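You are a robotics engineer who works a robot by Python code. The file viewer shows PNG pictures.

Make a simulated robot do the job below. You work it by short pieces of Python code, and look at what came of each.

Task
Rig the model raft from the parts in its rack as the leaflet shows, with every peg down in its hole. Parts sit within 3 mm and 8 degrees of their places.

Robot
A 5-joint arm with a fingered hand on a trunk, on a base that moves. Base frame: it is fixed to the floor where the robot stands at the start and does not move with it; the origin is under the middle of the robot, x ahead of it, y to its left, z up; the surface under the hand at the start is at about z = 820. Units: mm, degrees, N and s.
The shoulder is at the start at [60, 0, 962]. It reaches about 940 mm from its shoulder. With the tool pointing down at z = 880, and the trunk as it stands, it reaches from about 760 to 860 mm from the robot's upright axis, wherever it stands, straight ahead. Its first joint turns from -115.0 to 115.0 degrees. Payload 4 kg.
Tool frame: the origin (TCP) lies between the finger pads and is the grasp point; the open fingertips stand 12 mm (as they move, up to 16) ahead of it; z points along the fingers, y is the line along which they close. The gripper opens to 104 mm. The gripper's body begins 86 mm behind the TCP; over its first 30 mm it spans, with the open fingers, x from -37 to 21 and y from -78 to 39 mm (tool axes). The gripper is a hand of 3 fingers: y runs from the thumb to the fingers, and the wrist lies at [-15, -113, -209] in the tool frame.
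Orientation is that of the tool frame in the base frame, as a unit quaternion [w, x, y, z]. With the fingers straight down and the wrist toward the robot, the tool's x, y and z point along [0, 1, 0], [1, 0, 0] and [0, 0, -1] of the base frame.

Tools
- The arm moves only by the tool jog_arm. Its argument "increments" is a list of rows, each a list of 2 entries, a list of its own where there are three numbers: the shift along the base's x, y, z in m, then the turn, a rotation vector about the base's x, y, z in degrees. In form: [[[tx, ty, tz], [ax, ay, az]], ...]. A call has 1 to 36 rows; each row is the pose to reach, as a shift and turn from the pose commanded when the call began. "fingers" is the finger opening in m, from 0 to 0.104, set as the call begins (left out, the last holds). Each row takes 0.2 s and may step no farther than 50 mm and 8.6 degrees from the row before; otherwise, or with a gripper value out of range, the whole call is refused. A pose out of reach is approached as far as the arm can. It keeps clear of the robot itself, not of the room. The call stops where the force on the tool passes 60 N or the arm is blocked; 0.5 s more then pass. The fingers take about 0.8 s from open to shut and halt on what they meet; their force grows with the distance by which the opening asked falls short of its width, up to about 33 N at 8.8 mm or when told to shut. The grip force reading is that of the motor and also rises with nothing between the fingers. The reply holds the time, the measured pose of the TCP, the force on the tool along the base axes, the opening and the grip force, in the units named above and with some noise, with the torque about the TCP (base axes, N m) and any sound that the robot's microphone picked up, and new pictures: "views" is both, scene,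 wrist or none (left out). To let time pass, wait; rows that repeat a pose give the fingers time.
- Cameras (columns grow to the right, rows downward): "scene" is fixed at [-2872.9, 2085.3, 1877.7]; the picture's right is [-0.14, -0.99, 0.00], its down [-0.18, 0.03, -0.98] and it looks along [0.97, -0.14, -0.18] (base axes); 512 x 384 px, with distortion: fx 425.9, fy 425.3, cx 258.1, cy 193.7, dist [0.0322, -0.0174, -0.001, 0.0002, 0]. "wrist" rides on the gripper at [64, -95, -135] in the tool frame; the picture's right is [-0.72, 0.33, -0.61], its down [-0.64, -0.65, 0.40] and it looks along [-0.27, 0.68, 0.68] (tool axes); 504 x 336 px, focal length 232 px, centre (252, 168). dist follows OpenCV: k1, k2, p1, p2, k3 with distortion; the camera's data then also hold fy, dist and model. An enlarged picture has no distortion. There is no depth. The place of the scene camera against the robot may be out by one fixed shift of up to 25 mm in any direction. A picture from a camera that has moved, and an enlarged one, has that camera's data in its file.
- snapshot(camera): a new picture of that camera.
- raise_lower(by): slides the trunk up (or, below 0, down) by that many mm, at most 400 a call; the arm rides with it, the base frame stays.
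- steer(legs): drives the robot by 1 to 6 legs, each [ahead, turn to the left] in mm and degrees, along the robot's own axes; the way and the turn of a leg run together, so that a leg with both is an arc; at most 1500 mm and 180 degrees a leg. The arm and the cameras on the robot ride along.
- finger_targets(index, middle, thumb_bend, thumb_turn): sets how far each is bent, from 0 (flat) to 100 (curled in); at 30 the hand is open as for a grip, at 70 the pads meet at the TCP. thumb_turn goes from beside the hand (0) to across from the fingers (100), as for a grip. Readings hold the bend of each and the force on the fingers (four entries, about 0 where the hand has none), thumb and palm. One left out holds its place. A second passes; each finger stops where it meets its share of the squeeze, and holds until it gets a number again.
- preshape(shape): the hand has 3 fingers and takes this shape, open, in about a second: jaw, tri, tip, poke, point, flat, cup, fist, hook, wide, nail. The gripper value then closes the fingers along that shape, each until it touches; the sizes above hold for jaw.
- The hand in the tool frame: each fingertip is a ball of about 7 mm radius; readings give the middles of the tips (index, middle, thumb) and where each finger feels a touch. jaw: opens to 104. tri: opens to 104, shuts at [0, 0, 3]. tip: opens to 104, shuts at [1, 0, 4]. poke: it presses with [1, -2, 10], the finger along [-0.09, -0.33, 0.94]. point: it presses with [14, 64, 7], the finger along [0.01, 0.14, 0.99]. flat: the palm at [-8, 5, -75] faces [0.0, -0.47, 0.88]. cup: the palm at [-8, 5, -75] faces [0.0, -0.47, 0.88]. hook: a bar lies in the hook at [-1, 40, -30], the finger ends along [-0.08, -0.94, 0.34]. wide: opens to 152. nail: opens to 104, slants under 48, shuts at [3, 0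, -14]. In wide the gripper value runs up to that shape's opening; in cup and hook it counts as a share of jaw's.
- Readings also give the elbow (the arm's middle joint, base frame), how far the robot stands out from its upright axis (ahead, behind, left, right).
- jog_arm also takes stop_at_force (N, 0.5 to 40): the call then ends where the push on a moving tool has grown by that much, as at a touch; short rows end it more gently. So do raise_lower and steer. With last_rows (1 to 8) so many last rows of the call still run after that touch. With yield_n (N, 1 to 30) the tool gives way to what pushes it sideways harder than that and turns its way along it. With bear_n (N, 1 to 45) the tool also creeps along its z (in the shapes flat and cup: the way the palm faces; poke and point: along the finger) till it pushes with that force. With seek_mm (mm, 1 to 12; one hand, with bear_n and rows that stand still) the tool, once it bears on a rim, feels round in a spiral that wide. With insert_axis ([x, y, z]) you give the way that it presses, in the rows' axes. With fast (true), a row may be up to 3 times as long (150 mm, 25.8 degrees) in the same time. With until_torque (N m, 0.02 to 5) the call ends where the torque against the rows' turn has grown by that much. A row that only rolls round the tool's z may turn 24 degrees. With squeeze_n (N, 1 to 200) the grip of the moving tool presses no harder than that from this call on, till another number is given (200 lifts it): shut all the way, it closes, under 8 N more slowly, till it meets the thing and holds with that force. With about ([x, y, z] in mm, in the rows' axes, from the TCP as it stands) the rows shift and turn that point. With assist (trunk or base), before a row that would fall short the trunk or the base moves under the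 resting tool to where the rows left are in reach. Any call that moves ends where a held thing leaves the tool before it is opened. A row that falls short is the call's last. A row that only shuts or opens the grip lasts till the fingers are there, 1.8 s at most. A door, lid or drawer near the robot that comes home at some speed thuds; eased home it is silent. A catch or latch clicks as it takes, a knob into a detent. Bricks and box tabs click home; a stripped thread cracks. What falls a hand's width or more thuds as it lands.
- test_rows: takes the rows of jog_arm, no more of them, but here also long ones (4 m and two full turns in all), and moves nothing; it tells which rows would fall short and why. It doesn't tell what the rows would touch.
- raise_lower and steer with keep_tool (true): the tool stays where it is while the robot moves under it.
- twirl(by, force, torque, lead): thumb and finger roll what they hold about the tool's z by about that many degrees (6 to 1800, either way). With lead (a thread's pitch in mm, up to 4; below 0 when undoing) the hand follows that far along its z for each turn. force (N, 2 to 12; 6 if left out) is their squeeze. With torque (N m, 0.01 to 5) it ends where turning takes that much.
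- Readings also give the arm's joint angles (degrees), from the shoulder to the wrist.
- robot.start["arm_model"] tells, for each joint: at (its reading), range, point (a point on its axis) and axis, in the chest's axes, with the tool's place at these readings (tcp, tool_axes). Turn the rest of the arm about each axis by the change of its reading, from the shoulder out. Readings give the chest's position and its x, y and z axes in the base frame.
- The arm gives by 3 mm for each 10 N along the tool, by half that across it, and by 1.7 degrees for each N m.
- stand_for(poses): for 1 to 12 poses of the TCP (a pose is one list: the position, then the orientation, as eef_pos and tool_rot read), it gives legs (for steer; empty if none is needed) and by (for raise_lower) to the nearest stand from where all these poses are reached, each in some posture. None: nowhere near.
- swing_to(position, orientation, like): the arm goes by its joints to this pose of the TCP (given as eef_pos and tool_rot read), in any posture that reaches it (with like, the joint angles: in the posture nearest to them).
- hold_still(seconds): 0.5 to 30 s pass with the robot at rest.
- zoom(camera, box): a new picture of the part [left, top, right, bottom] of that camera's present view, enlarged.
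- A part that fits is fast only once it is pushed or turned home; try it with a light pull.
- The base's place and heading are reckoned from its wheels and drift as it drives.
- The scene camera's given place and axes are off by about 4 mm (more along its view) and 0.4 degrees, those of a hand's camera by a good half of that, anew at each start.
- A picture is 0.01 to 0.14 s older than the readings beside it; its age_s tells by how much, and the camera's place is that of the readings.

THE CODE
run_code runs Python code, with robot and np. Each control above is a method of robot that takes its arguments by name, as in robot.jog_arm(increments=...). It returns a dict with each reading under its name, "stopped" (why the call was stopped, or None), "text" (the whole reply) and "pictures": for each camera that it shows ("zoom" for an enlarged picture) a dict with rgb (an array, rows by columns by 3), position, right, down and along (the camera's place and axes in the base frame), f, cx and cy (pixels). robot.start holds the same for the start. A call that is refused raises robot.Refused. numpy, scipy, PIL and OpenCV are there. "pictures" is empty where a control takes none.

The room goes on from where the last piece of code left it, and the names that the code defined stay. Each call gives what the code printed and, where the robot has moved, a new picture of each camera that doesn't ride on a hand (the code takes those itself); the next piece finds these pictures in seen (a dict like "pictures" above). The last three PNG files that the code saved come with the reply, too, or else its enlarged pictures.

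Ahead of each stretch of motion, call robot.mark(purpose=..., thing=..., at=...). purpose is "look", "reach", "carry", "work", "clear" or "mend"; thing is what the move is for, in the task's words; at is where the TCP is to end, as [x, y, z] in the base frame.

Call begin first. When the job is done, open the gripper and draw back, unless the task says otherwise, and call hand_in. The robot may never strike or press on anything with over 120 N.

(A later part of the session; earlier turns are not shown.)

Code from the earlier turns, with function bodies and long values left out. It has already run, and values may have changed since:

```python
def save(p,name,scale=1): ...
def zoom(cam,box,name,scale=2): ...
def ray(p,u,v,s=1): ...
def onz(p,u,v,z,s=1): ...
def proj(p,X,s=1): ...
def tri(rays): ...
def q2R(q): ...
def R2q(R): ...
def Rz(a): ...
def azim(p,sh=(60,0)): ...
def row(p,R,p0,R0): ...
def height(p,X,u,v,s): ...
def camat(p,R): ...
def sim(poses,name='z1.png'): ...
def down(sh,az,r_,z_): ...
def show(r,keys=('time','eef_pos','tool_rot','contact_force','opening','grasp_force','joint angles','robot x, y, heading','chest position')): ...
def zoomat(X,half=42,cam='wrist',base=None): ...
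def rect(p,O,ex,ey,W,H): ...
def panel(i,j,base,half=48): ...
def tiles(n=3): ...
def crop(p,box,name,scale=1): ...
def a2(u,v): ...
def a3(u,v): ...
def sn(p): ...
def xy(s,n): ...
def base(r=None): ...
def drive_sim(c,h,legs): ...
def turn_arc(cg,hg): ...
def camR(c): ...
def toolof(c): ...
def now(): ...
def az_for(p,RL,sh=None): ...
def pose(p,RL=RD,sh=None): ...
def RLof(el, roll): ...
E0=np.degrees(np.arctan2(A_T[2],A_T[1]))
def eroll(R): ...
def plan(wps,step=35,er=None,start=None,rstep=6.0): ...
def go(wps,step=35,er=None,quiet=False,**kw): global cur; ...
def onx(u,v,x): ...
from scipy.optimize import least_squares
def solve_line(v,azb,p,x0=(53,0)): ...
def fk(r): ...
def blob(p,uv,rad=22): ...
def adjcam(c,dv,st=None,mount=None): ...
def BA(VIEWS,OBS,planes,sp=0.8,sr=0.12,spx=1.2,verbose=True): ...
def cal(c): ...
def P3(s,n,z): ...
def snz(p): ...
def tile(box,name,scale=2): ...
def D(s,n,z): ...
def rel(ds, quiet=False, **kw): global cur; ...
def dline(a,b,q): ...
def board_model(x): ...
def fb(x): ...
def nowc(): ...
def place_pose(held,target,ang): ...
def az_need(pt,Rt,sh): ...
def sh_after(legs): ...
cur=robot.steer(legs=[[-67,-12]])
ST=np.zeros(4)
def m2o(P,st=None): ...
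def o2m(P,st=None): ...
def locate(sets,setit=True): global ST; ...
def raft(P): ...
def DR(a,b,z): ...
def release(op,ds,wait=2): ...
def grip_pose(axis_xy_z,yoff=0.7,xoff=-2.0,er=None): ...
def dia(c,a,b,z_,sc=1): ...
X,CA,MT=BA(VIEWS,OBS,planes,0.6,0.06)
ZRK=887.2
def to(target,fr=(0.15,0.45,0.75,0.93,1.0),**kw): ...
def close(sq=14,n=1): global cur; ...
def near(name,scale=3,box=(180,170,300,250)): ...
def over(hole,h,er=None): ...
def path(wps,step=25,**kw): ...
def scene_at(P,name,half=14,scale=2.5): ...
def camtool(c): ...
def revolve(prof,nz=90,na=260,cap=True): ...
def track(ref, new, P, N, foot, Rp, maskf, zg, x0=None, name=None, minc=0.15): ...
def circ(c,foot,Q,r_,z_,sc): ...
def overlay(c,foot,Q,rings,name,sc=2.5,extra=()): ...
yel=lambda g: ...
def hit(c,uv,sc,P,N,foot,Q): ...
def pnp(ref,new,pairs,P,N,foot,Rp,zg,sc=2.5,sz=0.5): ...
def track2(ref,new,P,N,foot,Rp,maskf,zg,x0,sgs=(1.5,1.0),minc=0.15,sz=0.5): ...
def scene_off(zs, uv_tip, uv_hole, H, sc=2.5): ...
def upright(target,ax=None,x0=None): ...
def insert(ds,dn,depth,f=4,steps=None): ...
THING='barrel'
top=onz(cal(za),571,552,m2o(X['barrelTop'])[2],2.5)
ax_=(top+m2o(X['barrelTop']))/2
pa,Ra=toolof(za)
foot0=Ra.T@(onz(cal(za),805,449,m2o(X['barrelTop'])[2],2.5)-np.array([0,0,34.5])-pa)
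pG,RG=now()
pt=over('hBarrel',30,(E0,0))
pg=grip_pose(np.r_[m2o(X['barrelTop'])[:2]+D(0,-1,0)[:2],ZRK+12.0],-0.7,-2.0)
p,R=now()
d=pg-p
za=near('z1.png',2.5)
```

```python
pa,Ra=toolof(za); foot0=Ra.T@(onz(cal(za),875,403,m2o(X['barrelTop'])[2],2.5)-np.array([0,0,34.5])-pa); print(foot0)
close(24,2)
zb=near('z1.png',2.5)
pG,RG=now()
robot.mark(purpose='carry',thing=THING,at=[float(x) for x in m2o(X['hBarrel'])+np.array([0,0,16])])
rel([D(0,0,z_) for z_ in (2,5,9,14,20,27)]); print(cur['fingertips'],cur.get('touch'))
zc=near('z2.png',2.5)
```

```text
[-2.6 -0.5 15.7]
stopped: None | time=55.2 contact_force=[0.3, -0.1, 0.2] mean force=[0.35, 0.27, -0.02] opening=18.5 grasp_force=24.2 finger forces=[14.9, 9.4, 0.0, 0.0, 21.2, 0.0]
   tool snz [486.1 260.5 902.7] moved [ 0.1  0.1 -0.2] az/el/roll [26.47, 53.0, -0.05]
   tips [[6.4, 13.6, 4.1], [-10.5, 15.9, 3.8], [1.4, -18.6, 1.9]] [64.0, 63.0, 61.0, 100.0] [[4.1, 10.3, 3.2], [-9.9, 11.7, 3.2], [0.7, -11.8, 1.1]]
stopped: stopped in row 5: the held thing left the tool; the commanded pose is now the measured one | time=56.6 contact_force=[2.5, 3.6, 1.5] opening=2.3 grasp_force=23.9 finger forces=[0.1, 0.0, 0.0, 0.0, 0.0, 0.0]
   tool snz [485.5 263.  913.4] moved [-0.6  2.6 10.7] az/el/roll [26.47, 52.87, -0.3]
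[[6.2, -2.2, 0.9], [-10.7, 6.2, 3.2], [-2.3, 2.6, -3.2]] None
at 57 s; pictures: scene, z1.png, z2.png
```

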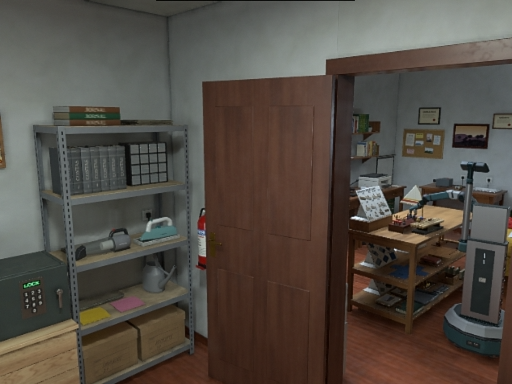

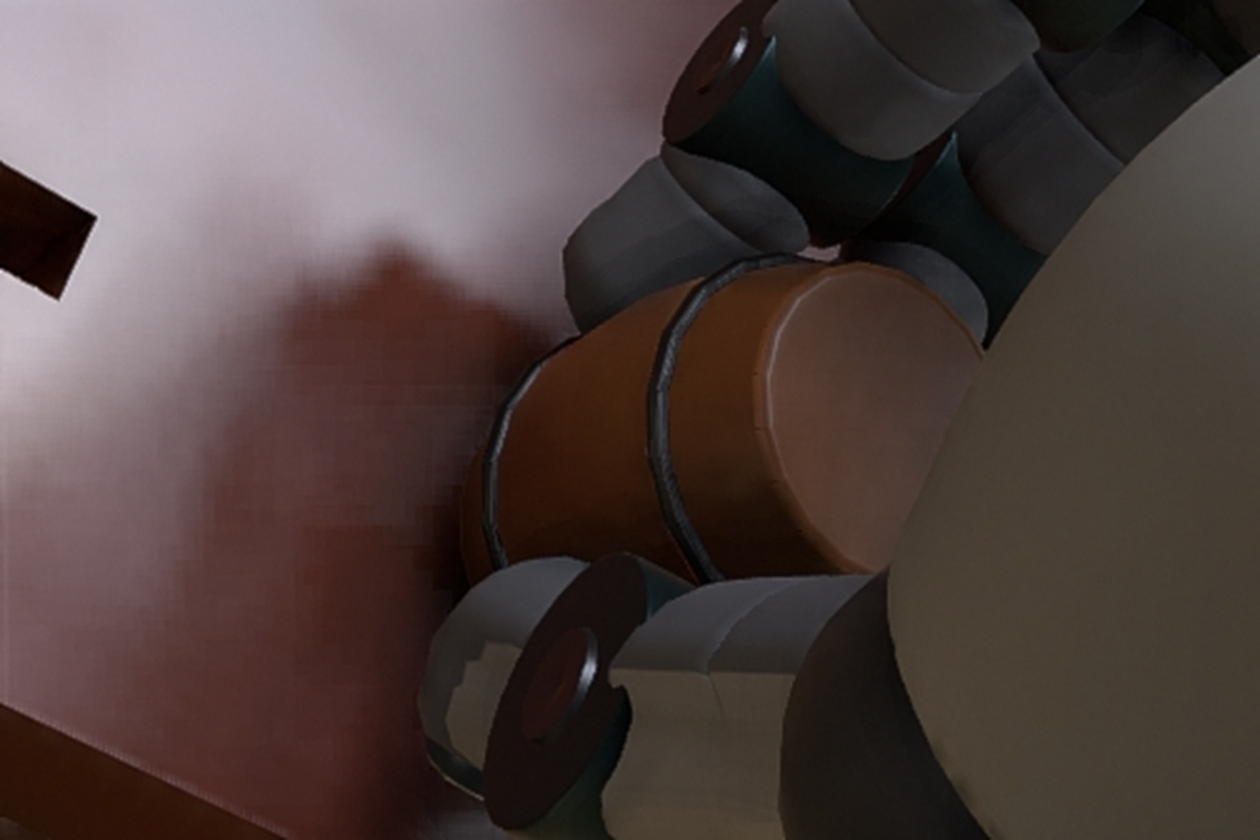

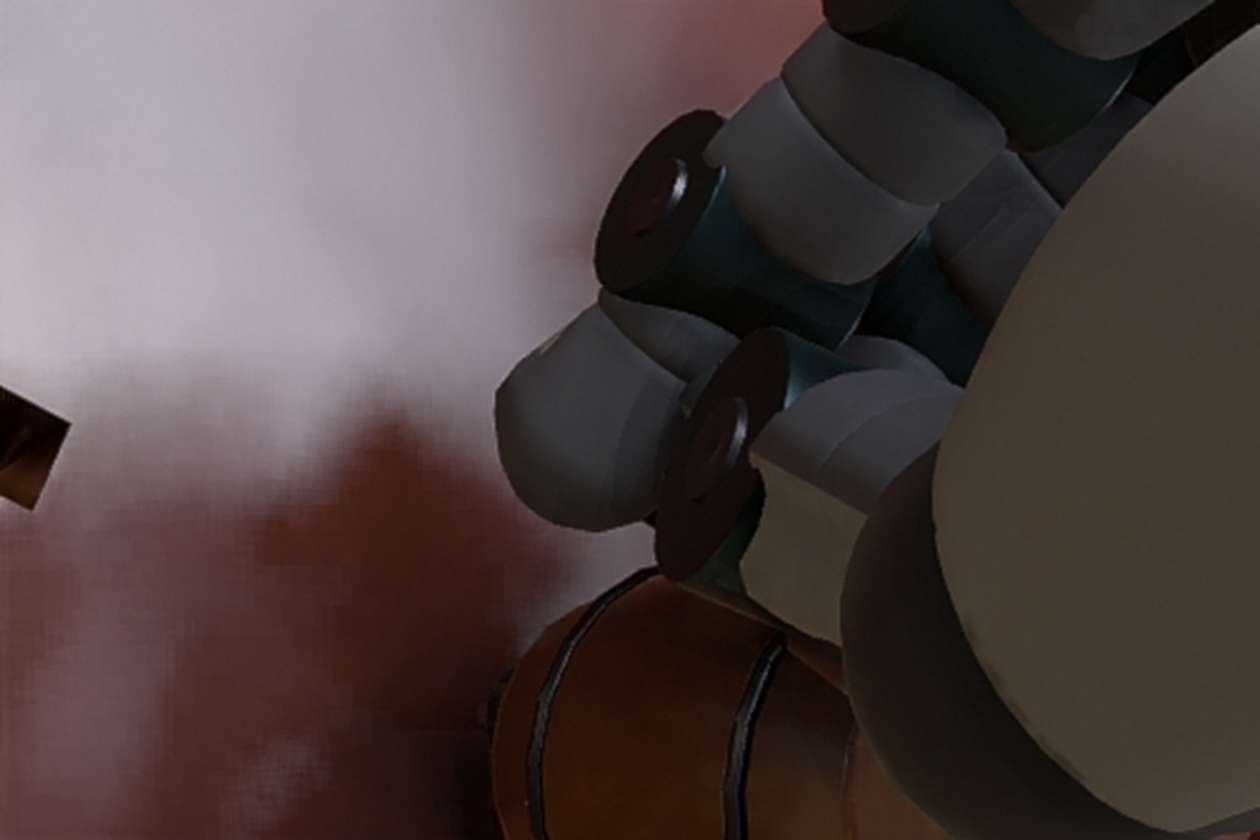

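```python
print(cur['text'])
zs=scene_at(m2o(X['barrelTop'])-np.array([0,0,10]),'z3.png',20,2.5)
Tn=tiles(4); crop(Tn,(300,400,1700,1344),'z1.png')
```

```text
time: 56.6
eef_pos: [812.8, 81.6, 912.5]
tool_rot: [0.0, 0.526, 0.851, 0.001]
contact_force: [2.5, 3.6, 1.5]
ft_torque: [0.01, 0.01, 0.08]
opening: 2.3
grasp_force: 23.9
shape: jaw
bend: [73.0, 71.0, 71.0, 100.0]
finger forces: [0.1, 0.0, 0.0, 0.0, 0.0, 0.0]
fingertips: [[6.2, -2.2, 0.9], [-10.7, 6.2, 3.2], [-2.3, 2.6, -3.2]]
joint angles: [-74.1, 42.1, 0.0, 64.7, 0.0, 36.1, 0.0]
elbow: [405.3, -141.3, 1187.6]
joints allow a turn about the tool's z of: [0.0, 0.0]
trunk travel left (down, up): [-475.0, 515.0]
robot x, y, heading: [137.7, -209.1, -47.4]
stands out: [286.0, 286.0, 742.0, 326.0]
chest position: [136.1, -210.2, 963.2]
chest axes: [[0.6765, -0.7364, 0.0002], [0.7364, 0.6765, -0.0004], [0.0002, 0.0004, 1.0]]
stopped in row 5: the held thing left the tool; the commanded pose is now the measured one
at 57 s; pictures: z3.png, z1.png
```

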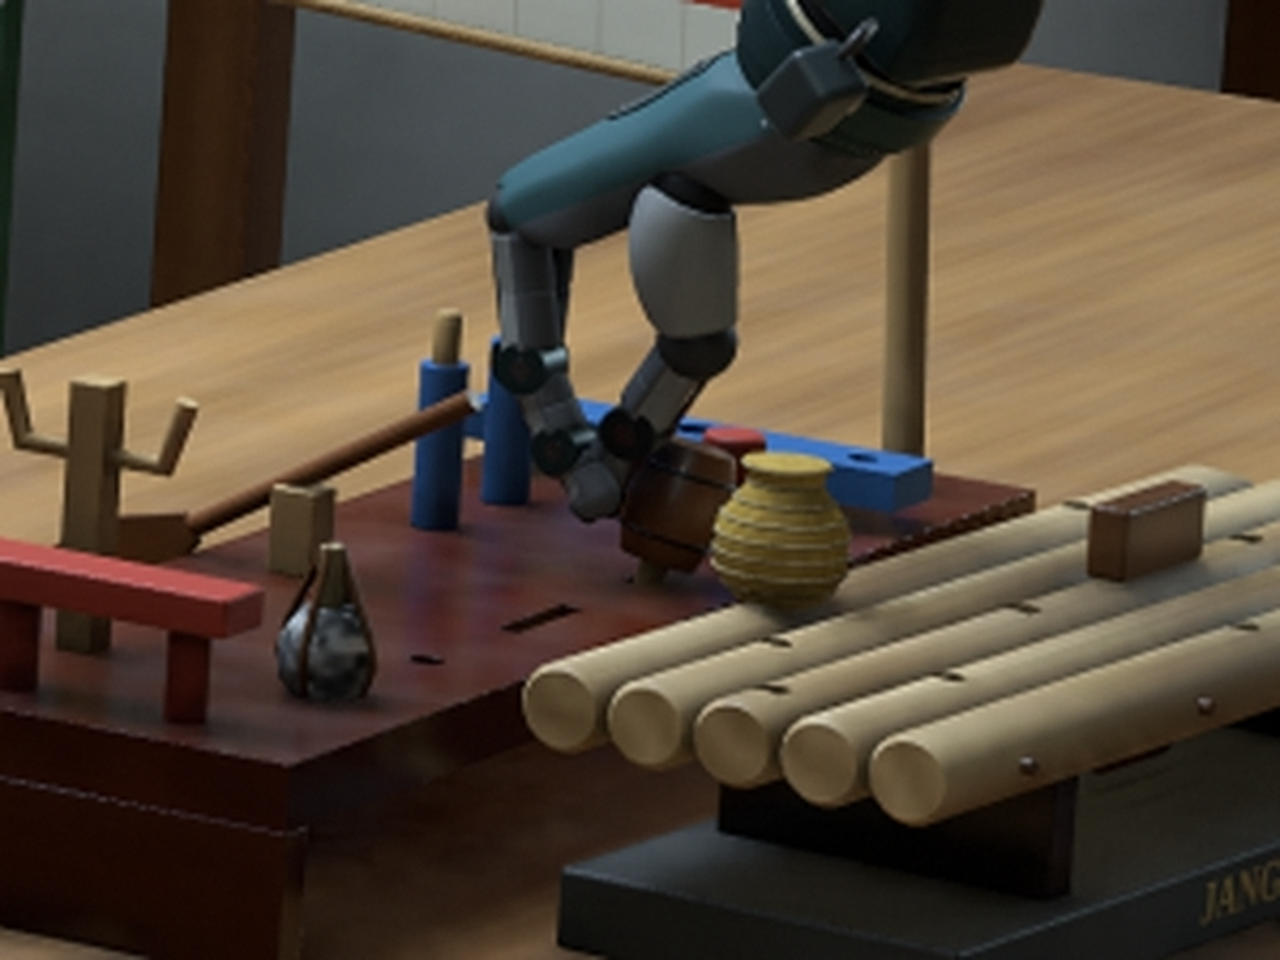

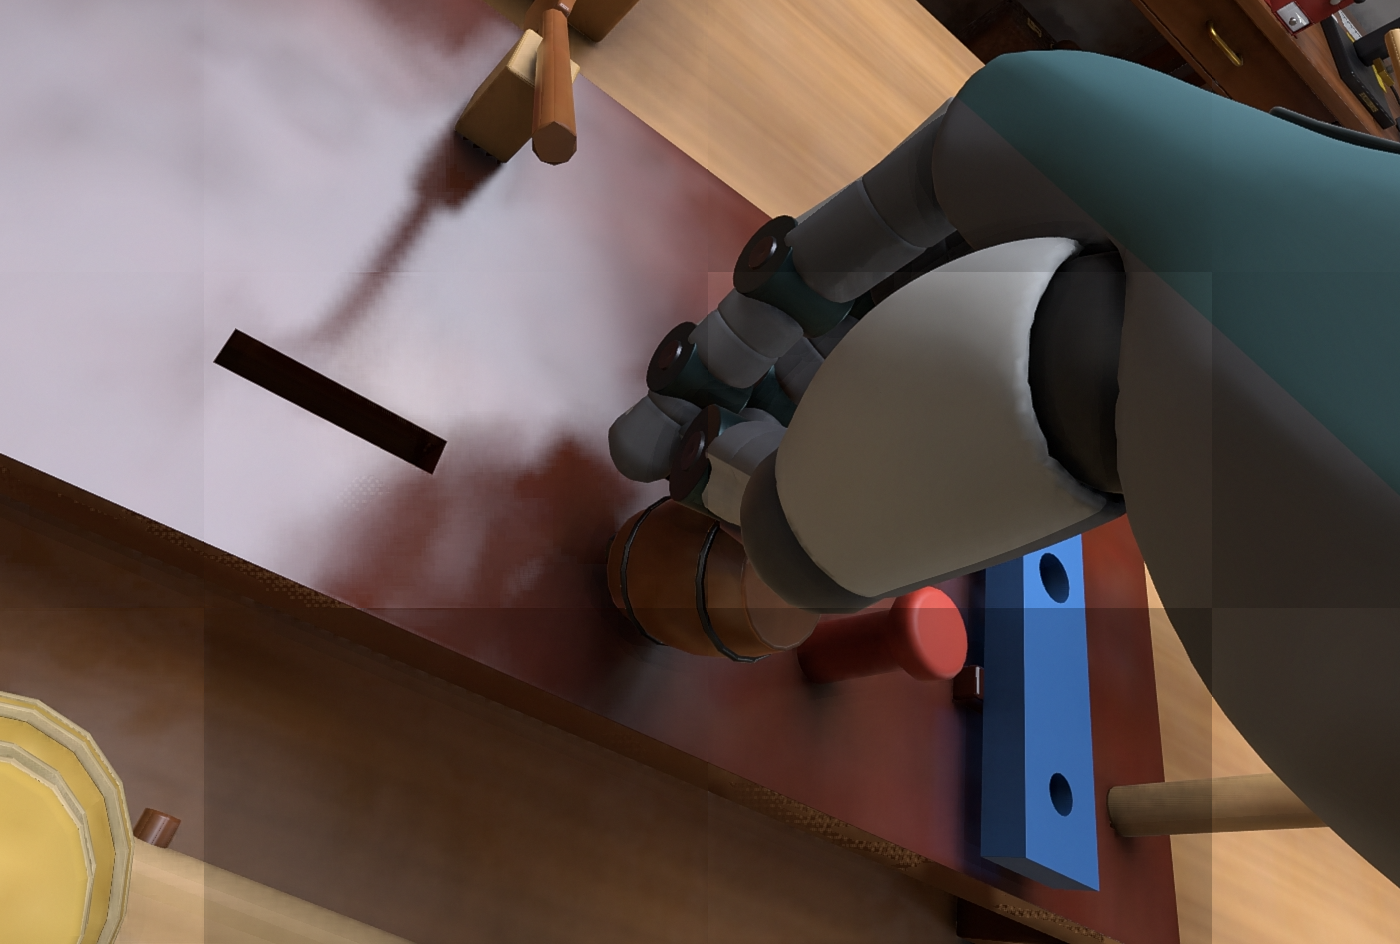

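```python
robot.mark(purpose='mend',thing=THING,at=[float(x) for x in now()[0]+D(-12,8,34)])
rel([D(-1.5,1,0.3),D(-3.5,2.5,1),D(-6,4,2.5),D(-9,6,6),D(-11,7.5,12),D(-12,8,22),D(-12,8,34)])
print(cur['fingertips'])
zs=scene_at(m2o(X['barrelTop'])-np.array([0,0,10]),'z3.png',14,2.5)
za=near('z1.png',2.5,(170,190,290,270))
```

```text
stopped: stopped in row 3: the held thing left the tool; the commanded pose is now the measured one | time=57.6 contact_force=[0.6, 1.3, 0.9] opening=0.6 grasp_force=23.9 finger forces=[0.1, 0.0, 0.0, 0.1, 0.1, 0.0]
   tool snz [484.8 263.2 914.9] moved [-0.7  0.2  1.5] az/el/roll [26.76, 53.07, 0.08]
[[4.9, -3.4, 1.9], [-11.4, 5.2, 2.9], [-2.8, 3.1, -2.3]]
at 58 s; pictures: scene, z3.png, z1.png
```

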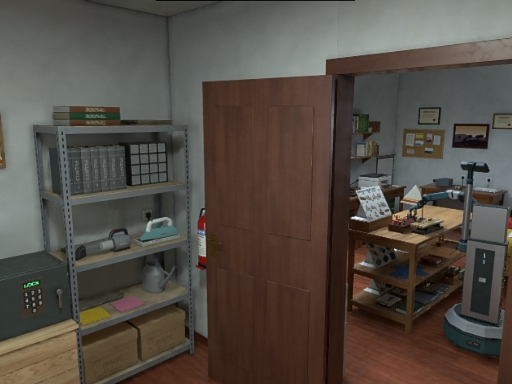

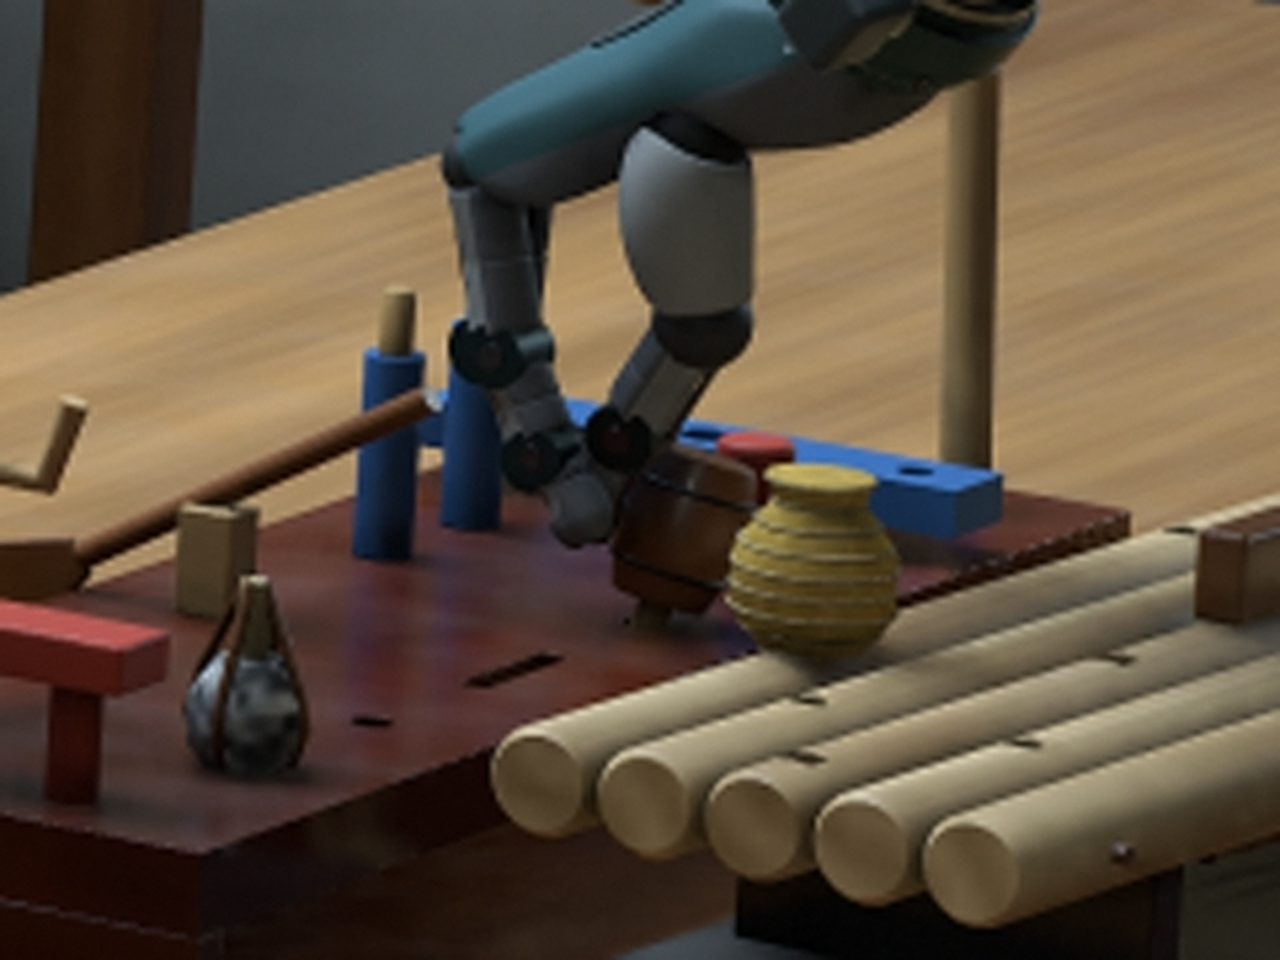

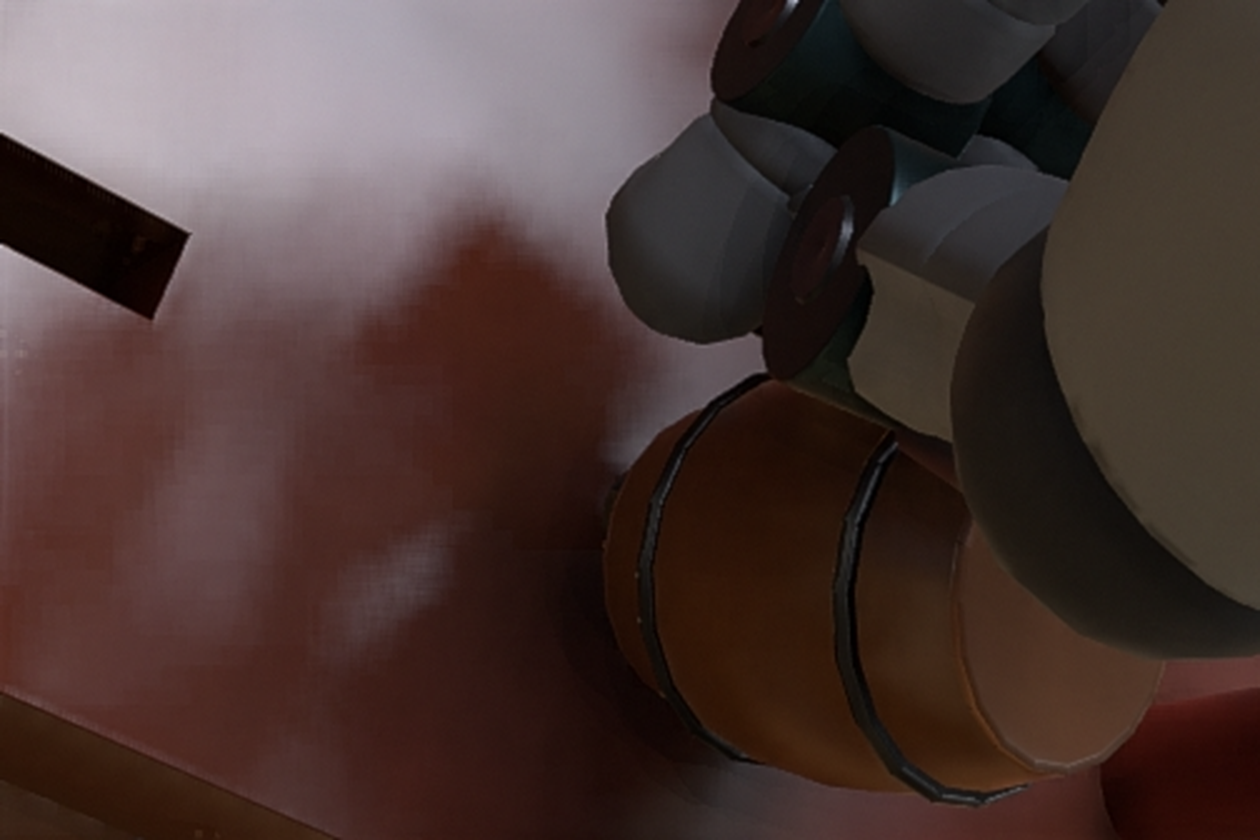

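```python
rel([D(-1.5,1,0.3),D(-3.5,2.5,1),D(-6,4,2.5),D(-9,6,6),D(-11,7.5,12),D(-12,8,22),D(-12,8,34)])
print(cur['fingertips'])
zs=scene_at(m2o(X['barrelTop'])-np.array([0,0,10]),'z3.png',14,2.5)
za=near('z1.png',2.5,(170,200,290,280))
```

```text
stopped: None | time=59.4 contact_force=[-0.3, 0.0, -0.5] opening=0.6 grasp_force=24.3 finger forces=[0.0, 0.0, 0.1, 0.0, 0.1, 0.0]
   tool snz [471.9 271.1 949.2] moved [-12.9   7.9  34.3] az/el/roll [27.59, 53.12, -0.15]
[[4.9, -3.4, 1.9], [-11.4, 5.2, 2.9], [-2.8, 3.1, -2.3]]
at 59 s; pictures: scene, z3.png, z1.png
```

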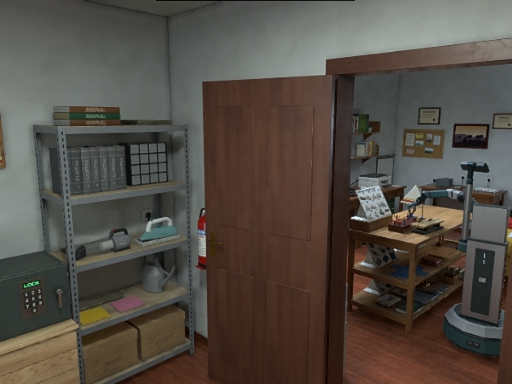

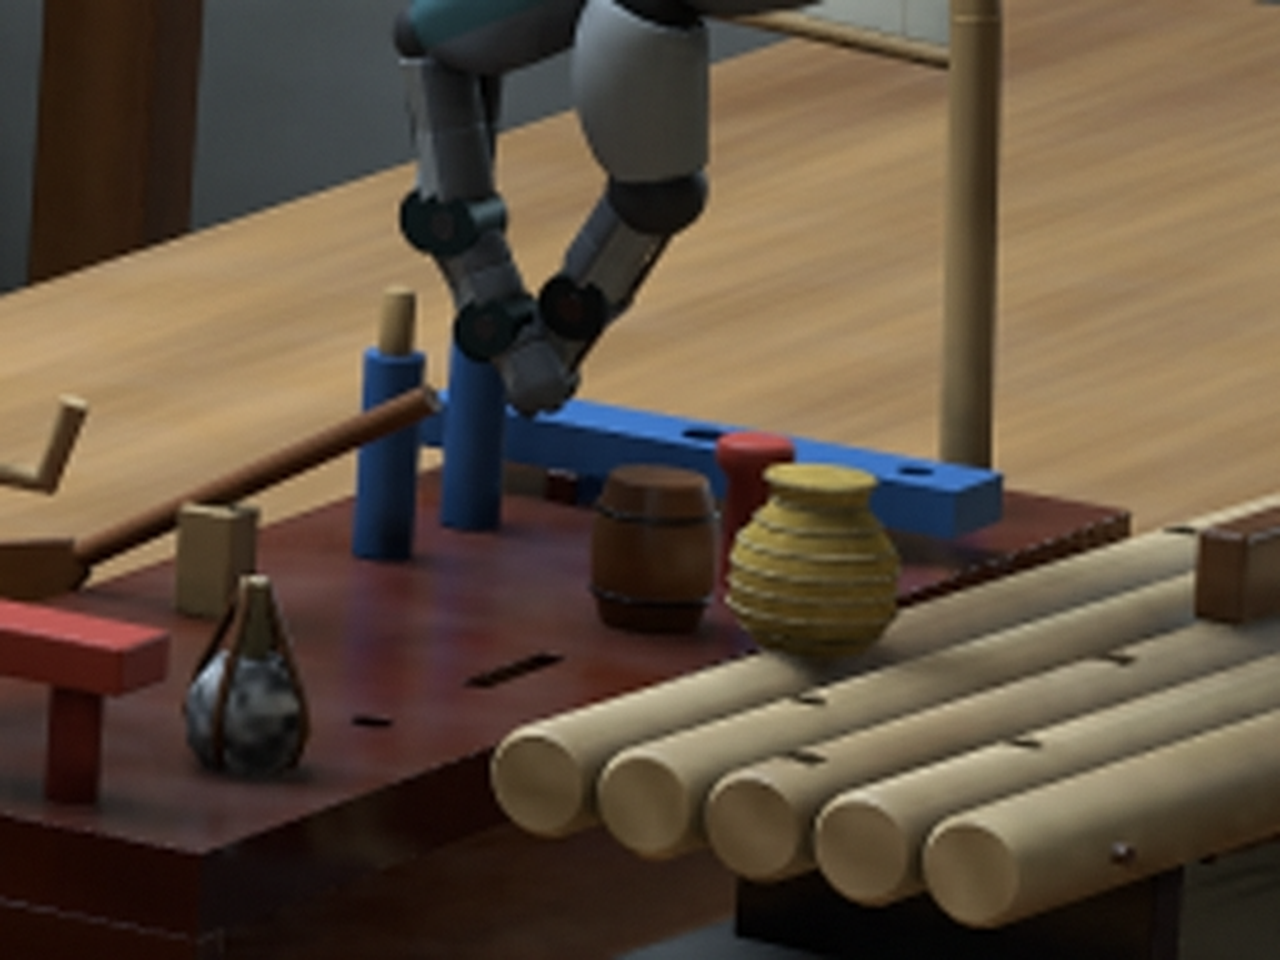

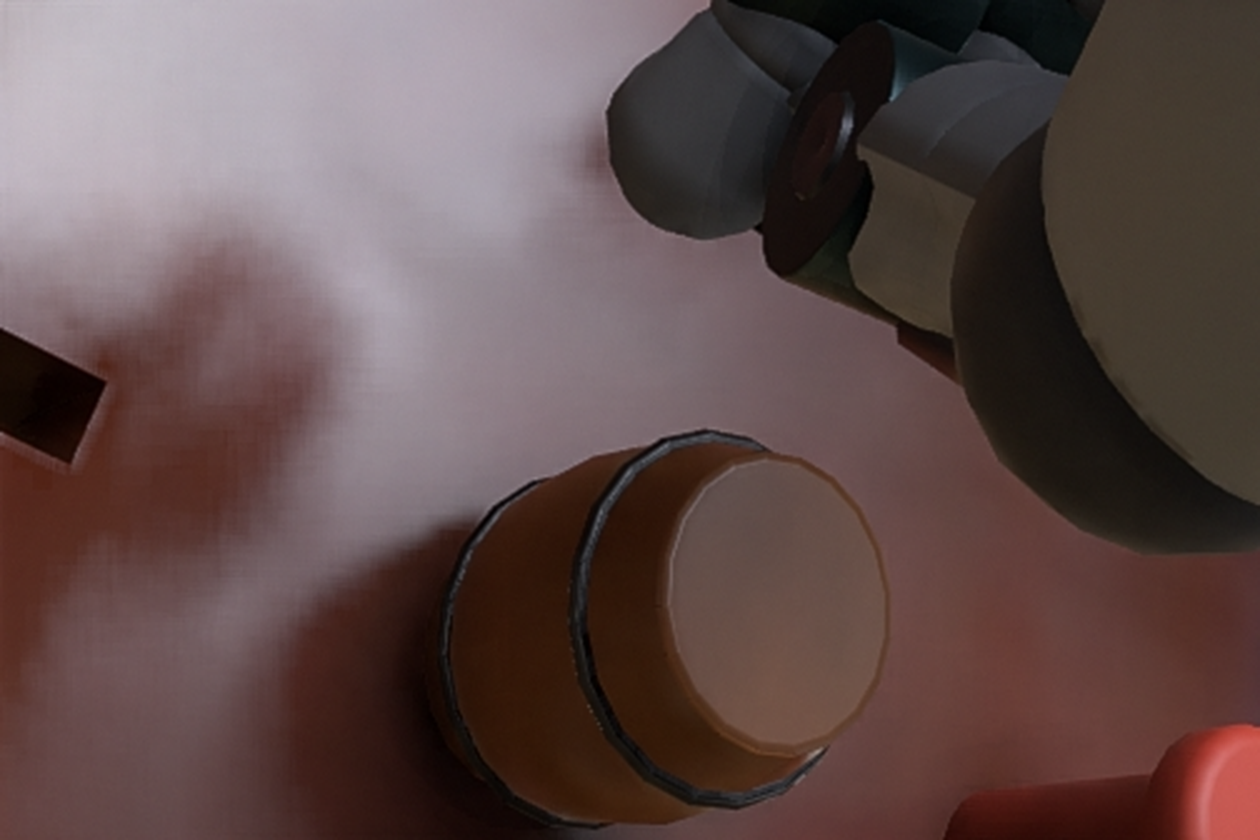

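```python
top=onz(cal(za),779,603,m2o(X['barrelTop'])[2],2.5); print(snz(top)-snz(m2o(X['barrelTop'])))
ax_=(top+m2o(X['barrelTop']))/2
pg=grip_pose(np.r_[ax_[:2],ZRK+14.5],-0.8,-2.2)
robot.mark(purpose='mend',thing=THING,at=[float(x) for x in pg])
p,R=now(); d=pg-p
rel([np.r_[d[:2]*0.3,0],np.r_[d[:2]*0.7,-1],np.r_[d[:2],-3],np.r_[d[:2],-8],np.r_[d[:2],d[2]*0.45],np.r_[d[:2],d[2]*0.73],np.r_[d[:2],d[2]*0.93],d],fingers=0.040,squeeze_n=200)
za=near('z1.png',2.5)
```

```text
[10.1 -8.5  0. ]
stopped: None | time=61.4 contact_force=[-0.9, -0.1, -0.6] opening=40.3 grasp_force=0.0 finger forces=[0.0, 0.0, 0.0, 0.0, 0.1, 0.0]
   tool snz [491.3 258.  903.4] moved [ 19.4 -13.  -45.8] az/el/roll [25.97, 53.17, -0.12]
at 61 s; pictures: scene, z1.png
```

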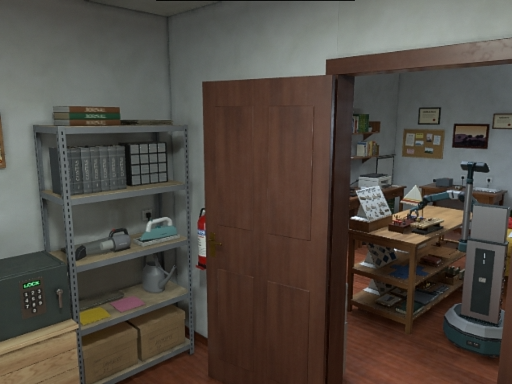

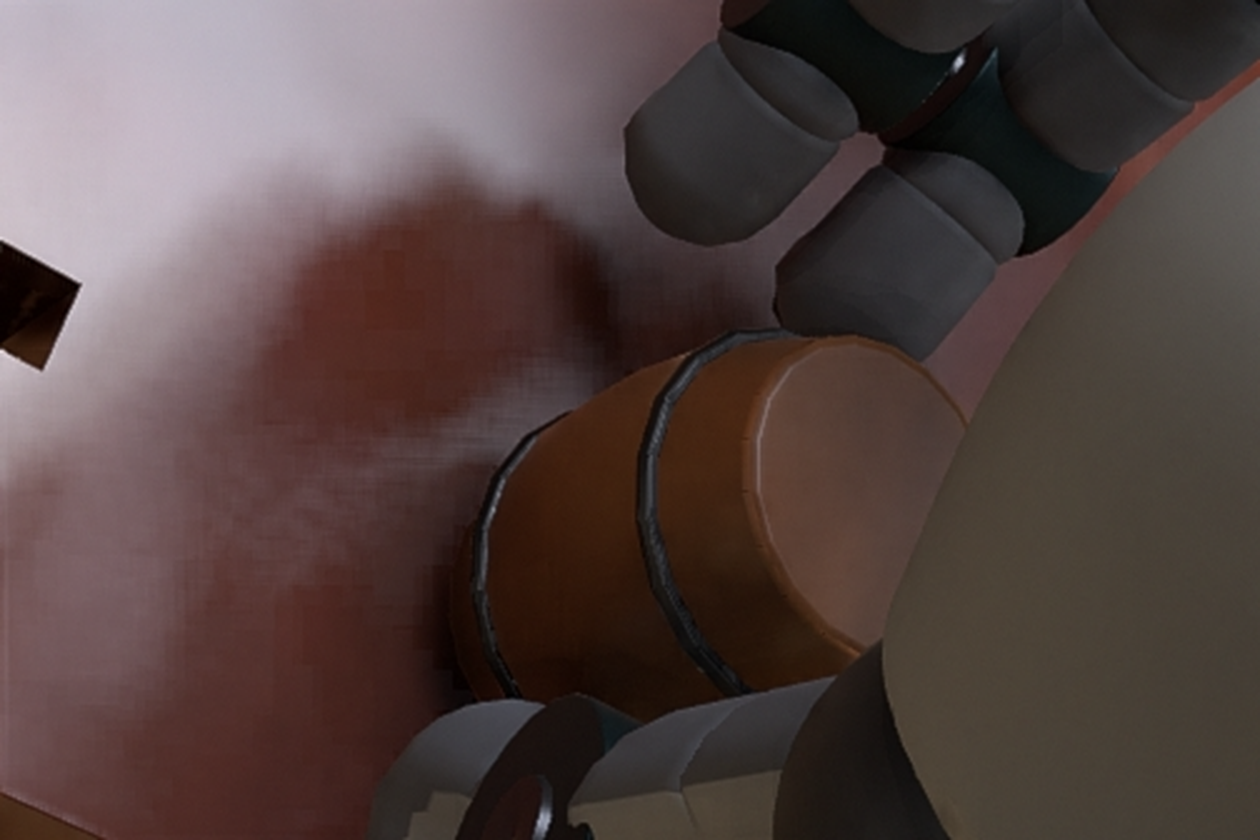

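```python
pa,Ra=toolof(za); top=onz(cal(za),872,497,m2o(X['barrelTop'])[2],2.5); print(snz(top)-snz(m2o(X['barrelTop'])),Ra.T@(top-pa))
T9=tiles(4); crop(T9,(0,100,1700,1344),'z1.png',0.9)
overlay(za,Ra.T@(top-np.array([0,0,34.5])-pa),Ra.T,[(34.5,11),(26,13.4),(8,13.4),(0,11)],'z2.png')
```

```text
[ 7.  -9.5  0. ] [ -5.2  -6.2 -18.3]
at 61 s; pictures: z1.png, z2.png
```

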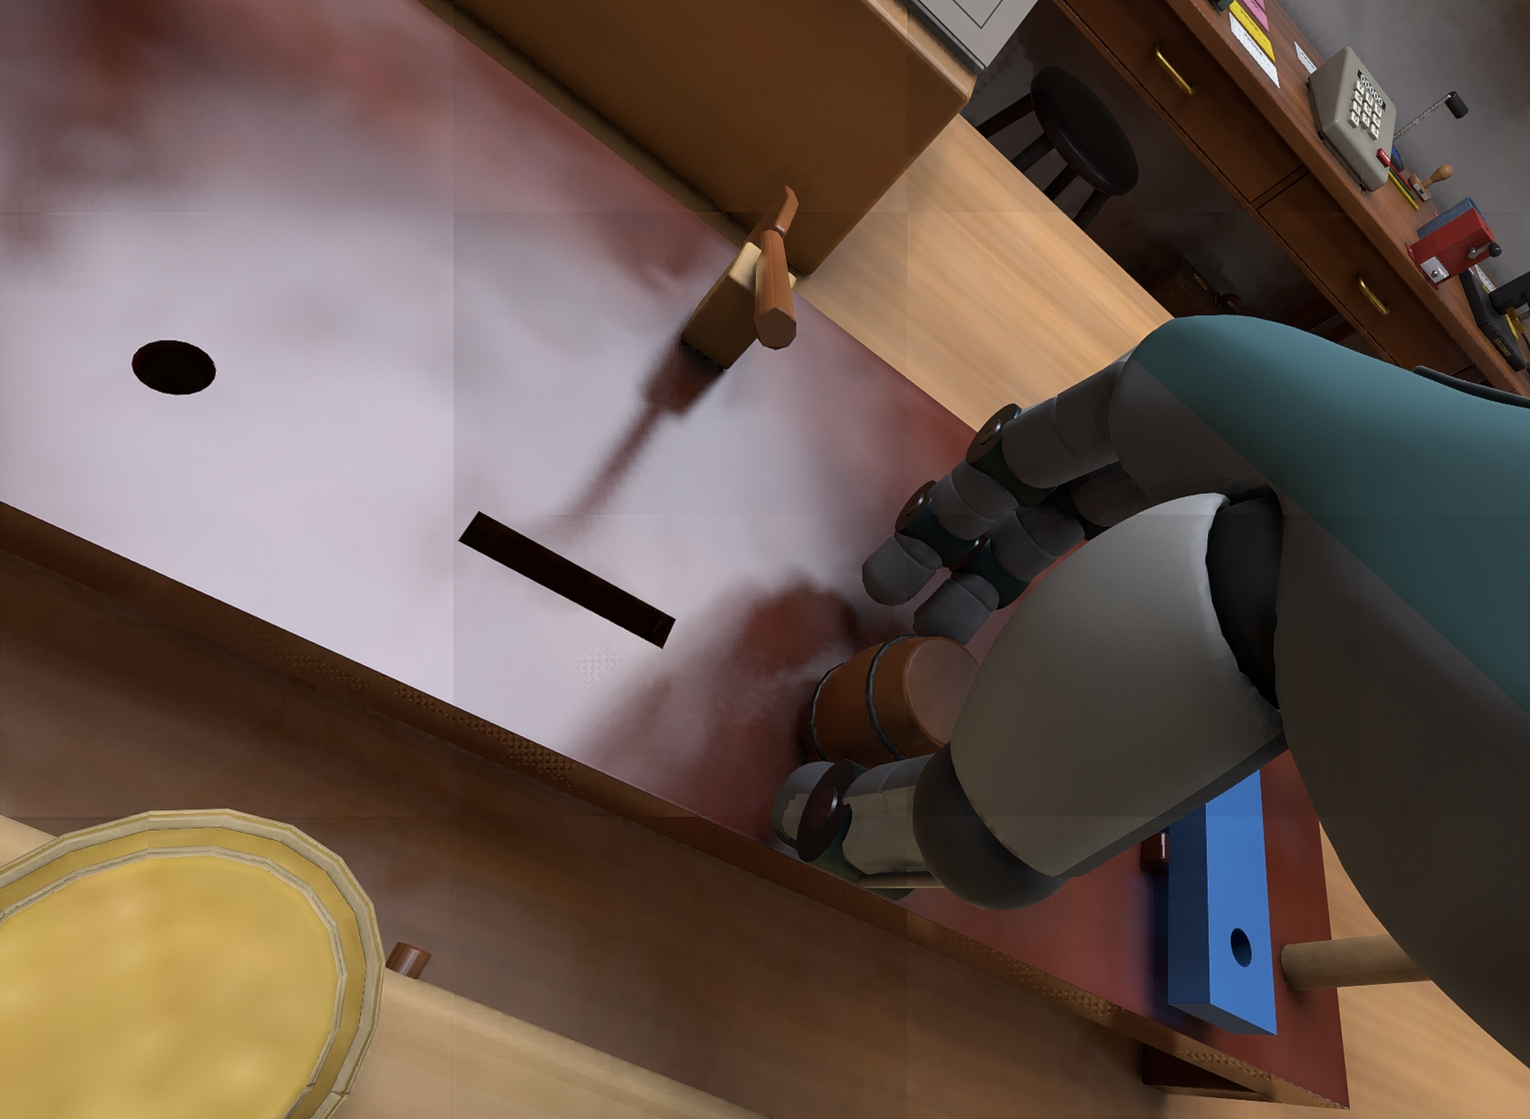

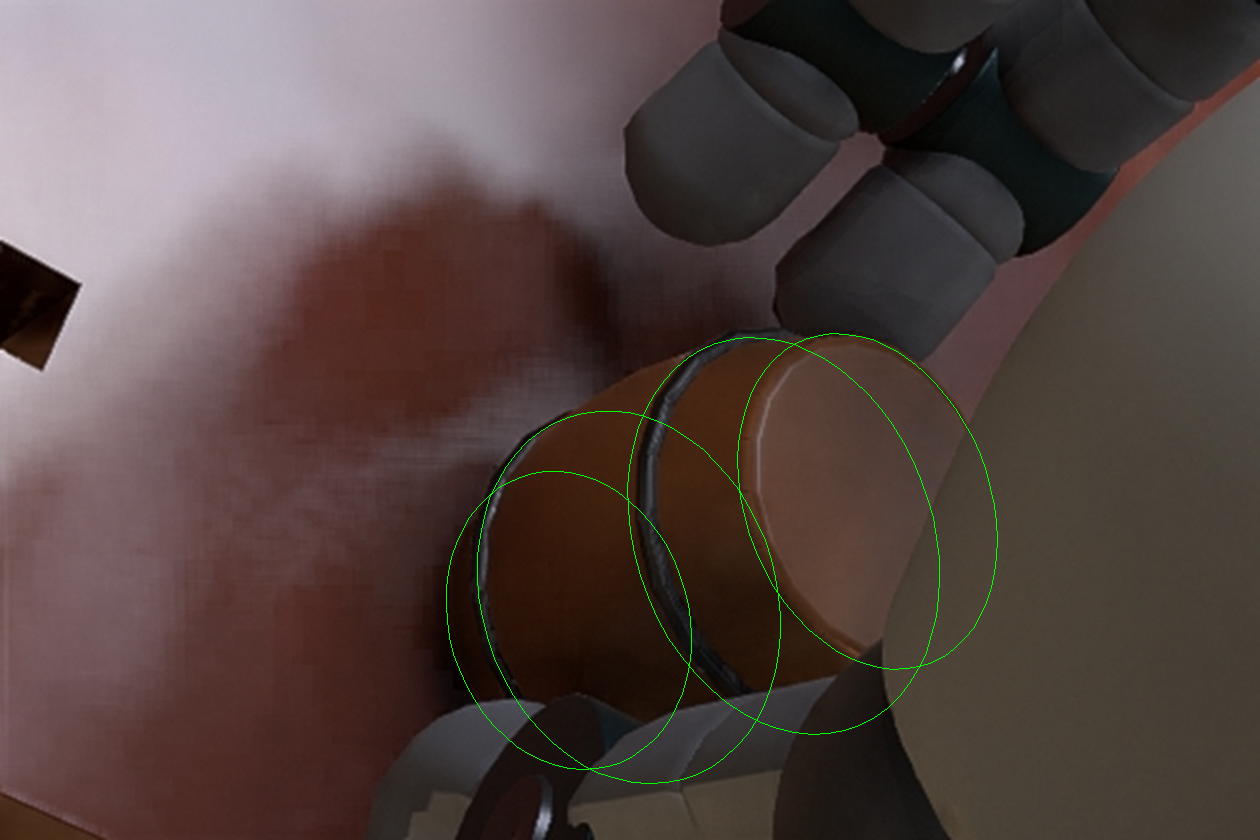

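```python
def locate(sets,sz=2.5,verbose=True):
    global ST
    def f(x):
        r=[]
        for c,ob,sc in sets: r+=list(((proj(cal(c),m2o(np.array([X[k] for k in ob]),x),sc)-np.array(list(ob.values())))/sc*930/c['f']).ravel())
        return np.r_[r,x[3]/sz]
    s=least_squares(f,ST,loss='soft_l1'); ks=[k for c,ob,sc in sets for k in ob]
    if verbose: print('stand',np.round(s.x,2).tolist(),{k:np.round(e,1).tolist() for k,e in zip(ks,s.fun[:-1].reshape(-1,2))})
    ST=s.x; return s.x
ST_raft=ST.copy()
for k,uv in dict(rs1=(342,192),rs2=(507,218),rs3=(505,235),rs4=(338,209)).items():
    X[k]=onz(CA['T7'],*a3(*uv),ZRK); print(k,snz(X[k]))
def a9(u,v): return (u/0.9,100+v/0.9)
locate([(T9,{k:a9(*v) for k,v in dict(rs1=(479,511),rs2=(676,619),rs3=(663,649),rs4=(458,540),oarHandle=(775,328),blueN=(1241,947),blueC1=(1277,1034),blueC2=(1210,1004)).items()},1)])
X['rBasket']=o2m(onz(cal(T9),*a9(173.5,367),m2o(X['rs1'])[2])); print(snz(X['rBasket']),dia(cal(T9),a9(132,367),a9(216,367),887))
top=onz(cal(za),874,497,m2o(X['barrelTop'])[2],2.5); print(snz(top)-snz(m2o(X['barrelTop'])),Ra.T@(top-pa))
```

```text
rs1 [401.5 263.7 887.2]
rs2 [443.6 264.  887.2]
rs3 [443.7 257.2 887.2]
rs4 [401.6 257.3 887.2]
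stand [-0.65, -10.62, 0.02, -2.37] {'rs1': [-1.9, 1.4], 'rs2': [0.1, -0.7], 'rs3': [0.8, -2.3], 'rs4': [1.2, -0.6], 'oarHandle': [-4.1, 0.9], 'blueN': [1.4, -0.4], 'blueC1': [-0.0, -0.2], 'blueC2': [-0.1, 1.9]}
[352.6 260.7 887.2] 10.07682911842534
[ 2.2 -1.5  0. ] [ -6.7  -4.3 -15.9]
at 61 s; pictures: none, as the robot has not moved
```

```python
ST_rack=ST.copy()
d=Ra@np.array([-4.5,-3.5,0]); d[2]=0
rel([d*0.6,d])
za=near('z1.png',2.5)
rel([np.zeros(3)],fingers=0.021); print(cur['fingertips'],cur['bend'],cur.get('touch'))
zb=near('z2.png',2.5)
```

```text
stopped: None | time=62.3 contact_force=[-1.0, -0.1, -0.4] opening=40.3 grasp_force=0.0 finger forces=[0.0, 0.0, 0.0, 0.0, 0.1, 0.0]
   tool snz [495.  252.4 903. ] moved [ 3.6 -5.6 -0.4] az/el/roll [25.5, 53.22, -0.17]
stopped: None | time=63.6 contact_force=[0.6, 0.4, -0.9] mean force=[0.01, 0.18, 0.02] opening=22.5 grasp_force=10.2 finger forces=[6.6, 4.1, 0.0, 0.0, 10.0, 0.1]
   tool snz [494.8 252.5 902.9] moved [-0.1  0.2 -0. ] az/el/roll [25.5, 53.23, -0.15]
[[5.7, 16.9, 3.3], [-12.2, 16.6, 3.4], [0.6, -17.9, 1.8]] [63.0, 63.0, 61.0, 100.0] [[3.5, 13.1, 2.5], [-9.4, 12.1, 1.9], [-0.7, -12.8, 1.9]]
at 64 s; pictures: scene, z1.png, z2.png
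```

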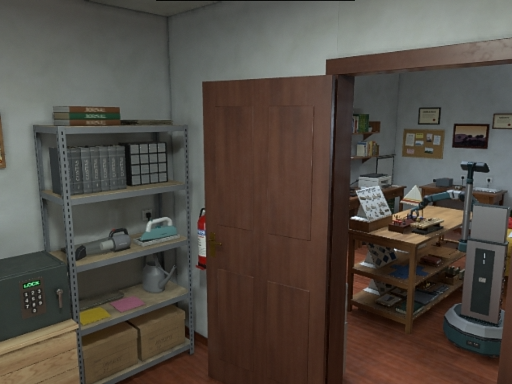

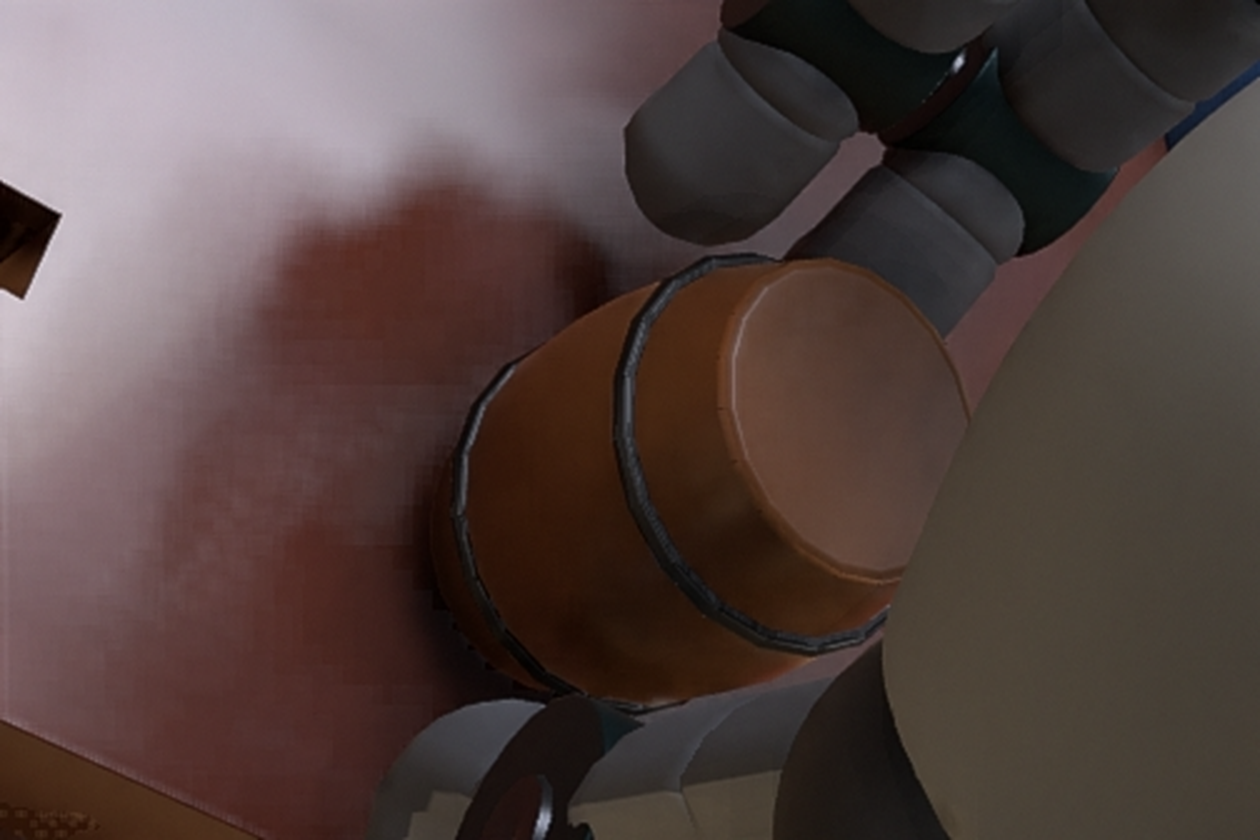

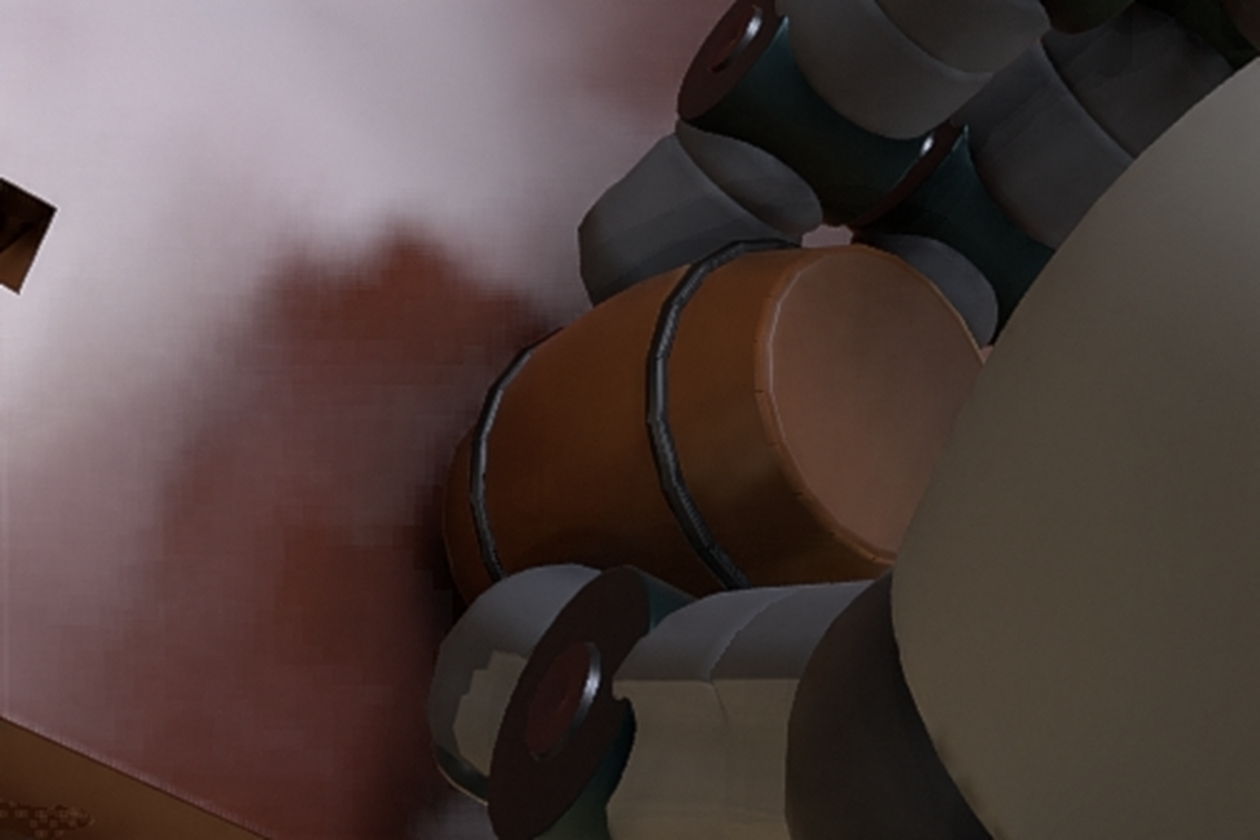

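```python
pG,RG=now()
robot.mark(purpose='carry',thing=THING,at=[float(x) for x in m2o(X['hBarrel'],ST_raft)+np.array([0,0,18])])
rel([D(0,0,z_) for z_ in (2,5,9)]); print(cur['fingertips'],cur.get('touch'))
zc=near('z2.png',2.5)
```

```text
stopped: None | time=64.7 contact_force=[0.5, 0.7, 0.1] opening=22.3 grasp_force=5.3 finger forces=[2.1, 2.0, 0.1, 0.0, 3.4, 0.1]
   tool snz [494.  253.  912.8] moved [-0.8  0.5  9.8] az/el/roll [25.53, 53.14, -0.13]
[[5.7, 16.9, 3.3], [-12.0, 17.7, 3.6], [-0.2, -19.9, 2.9]] [[3.9, 11.7, 3.8], [-8.1, 12.1, 2.2], [-1.1, -13.3, 2.2]]
at 65 s; pictures: scene, z2.png
```

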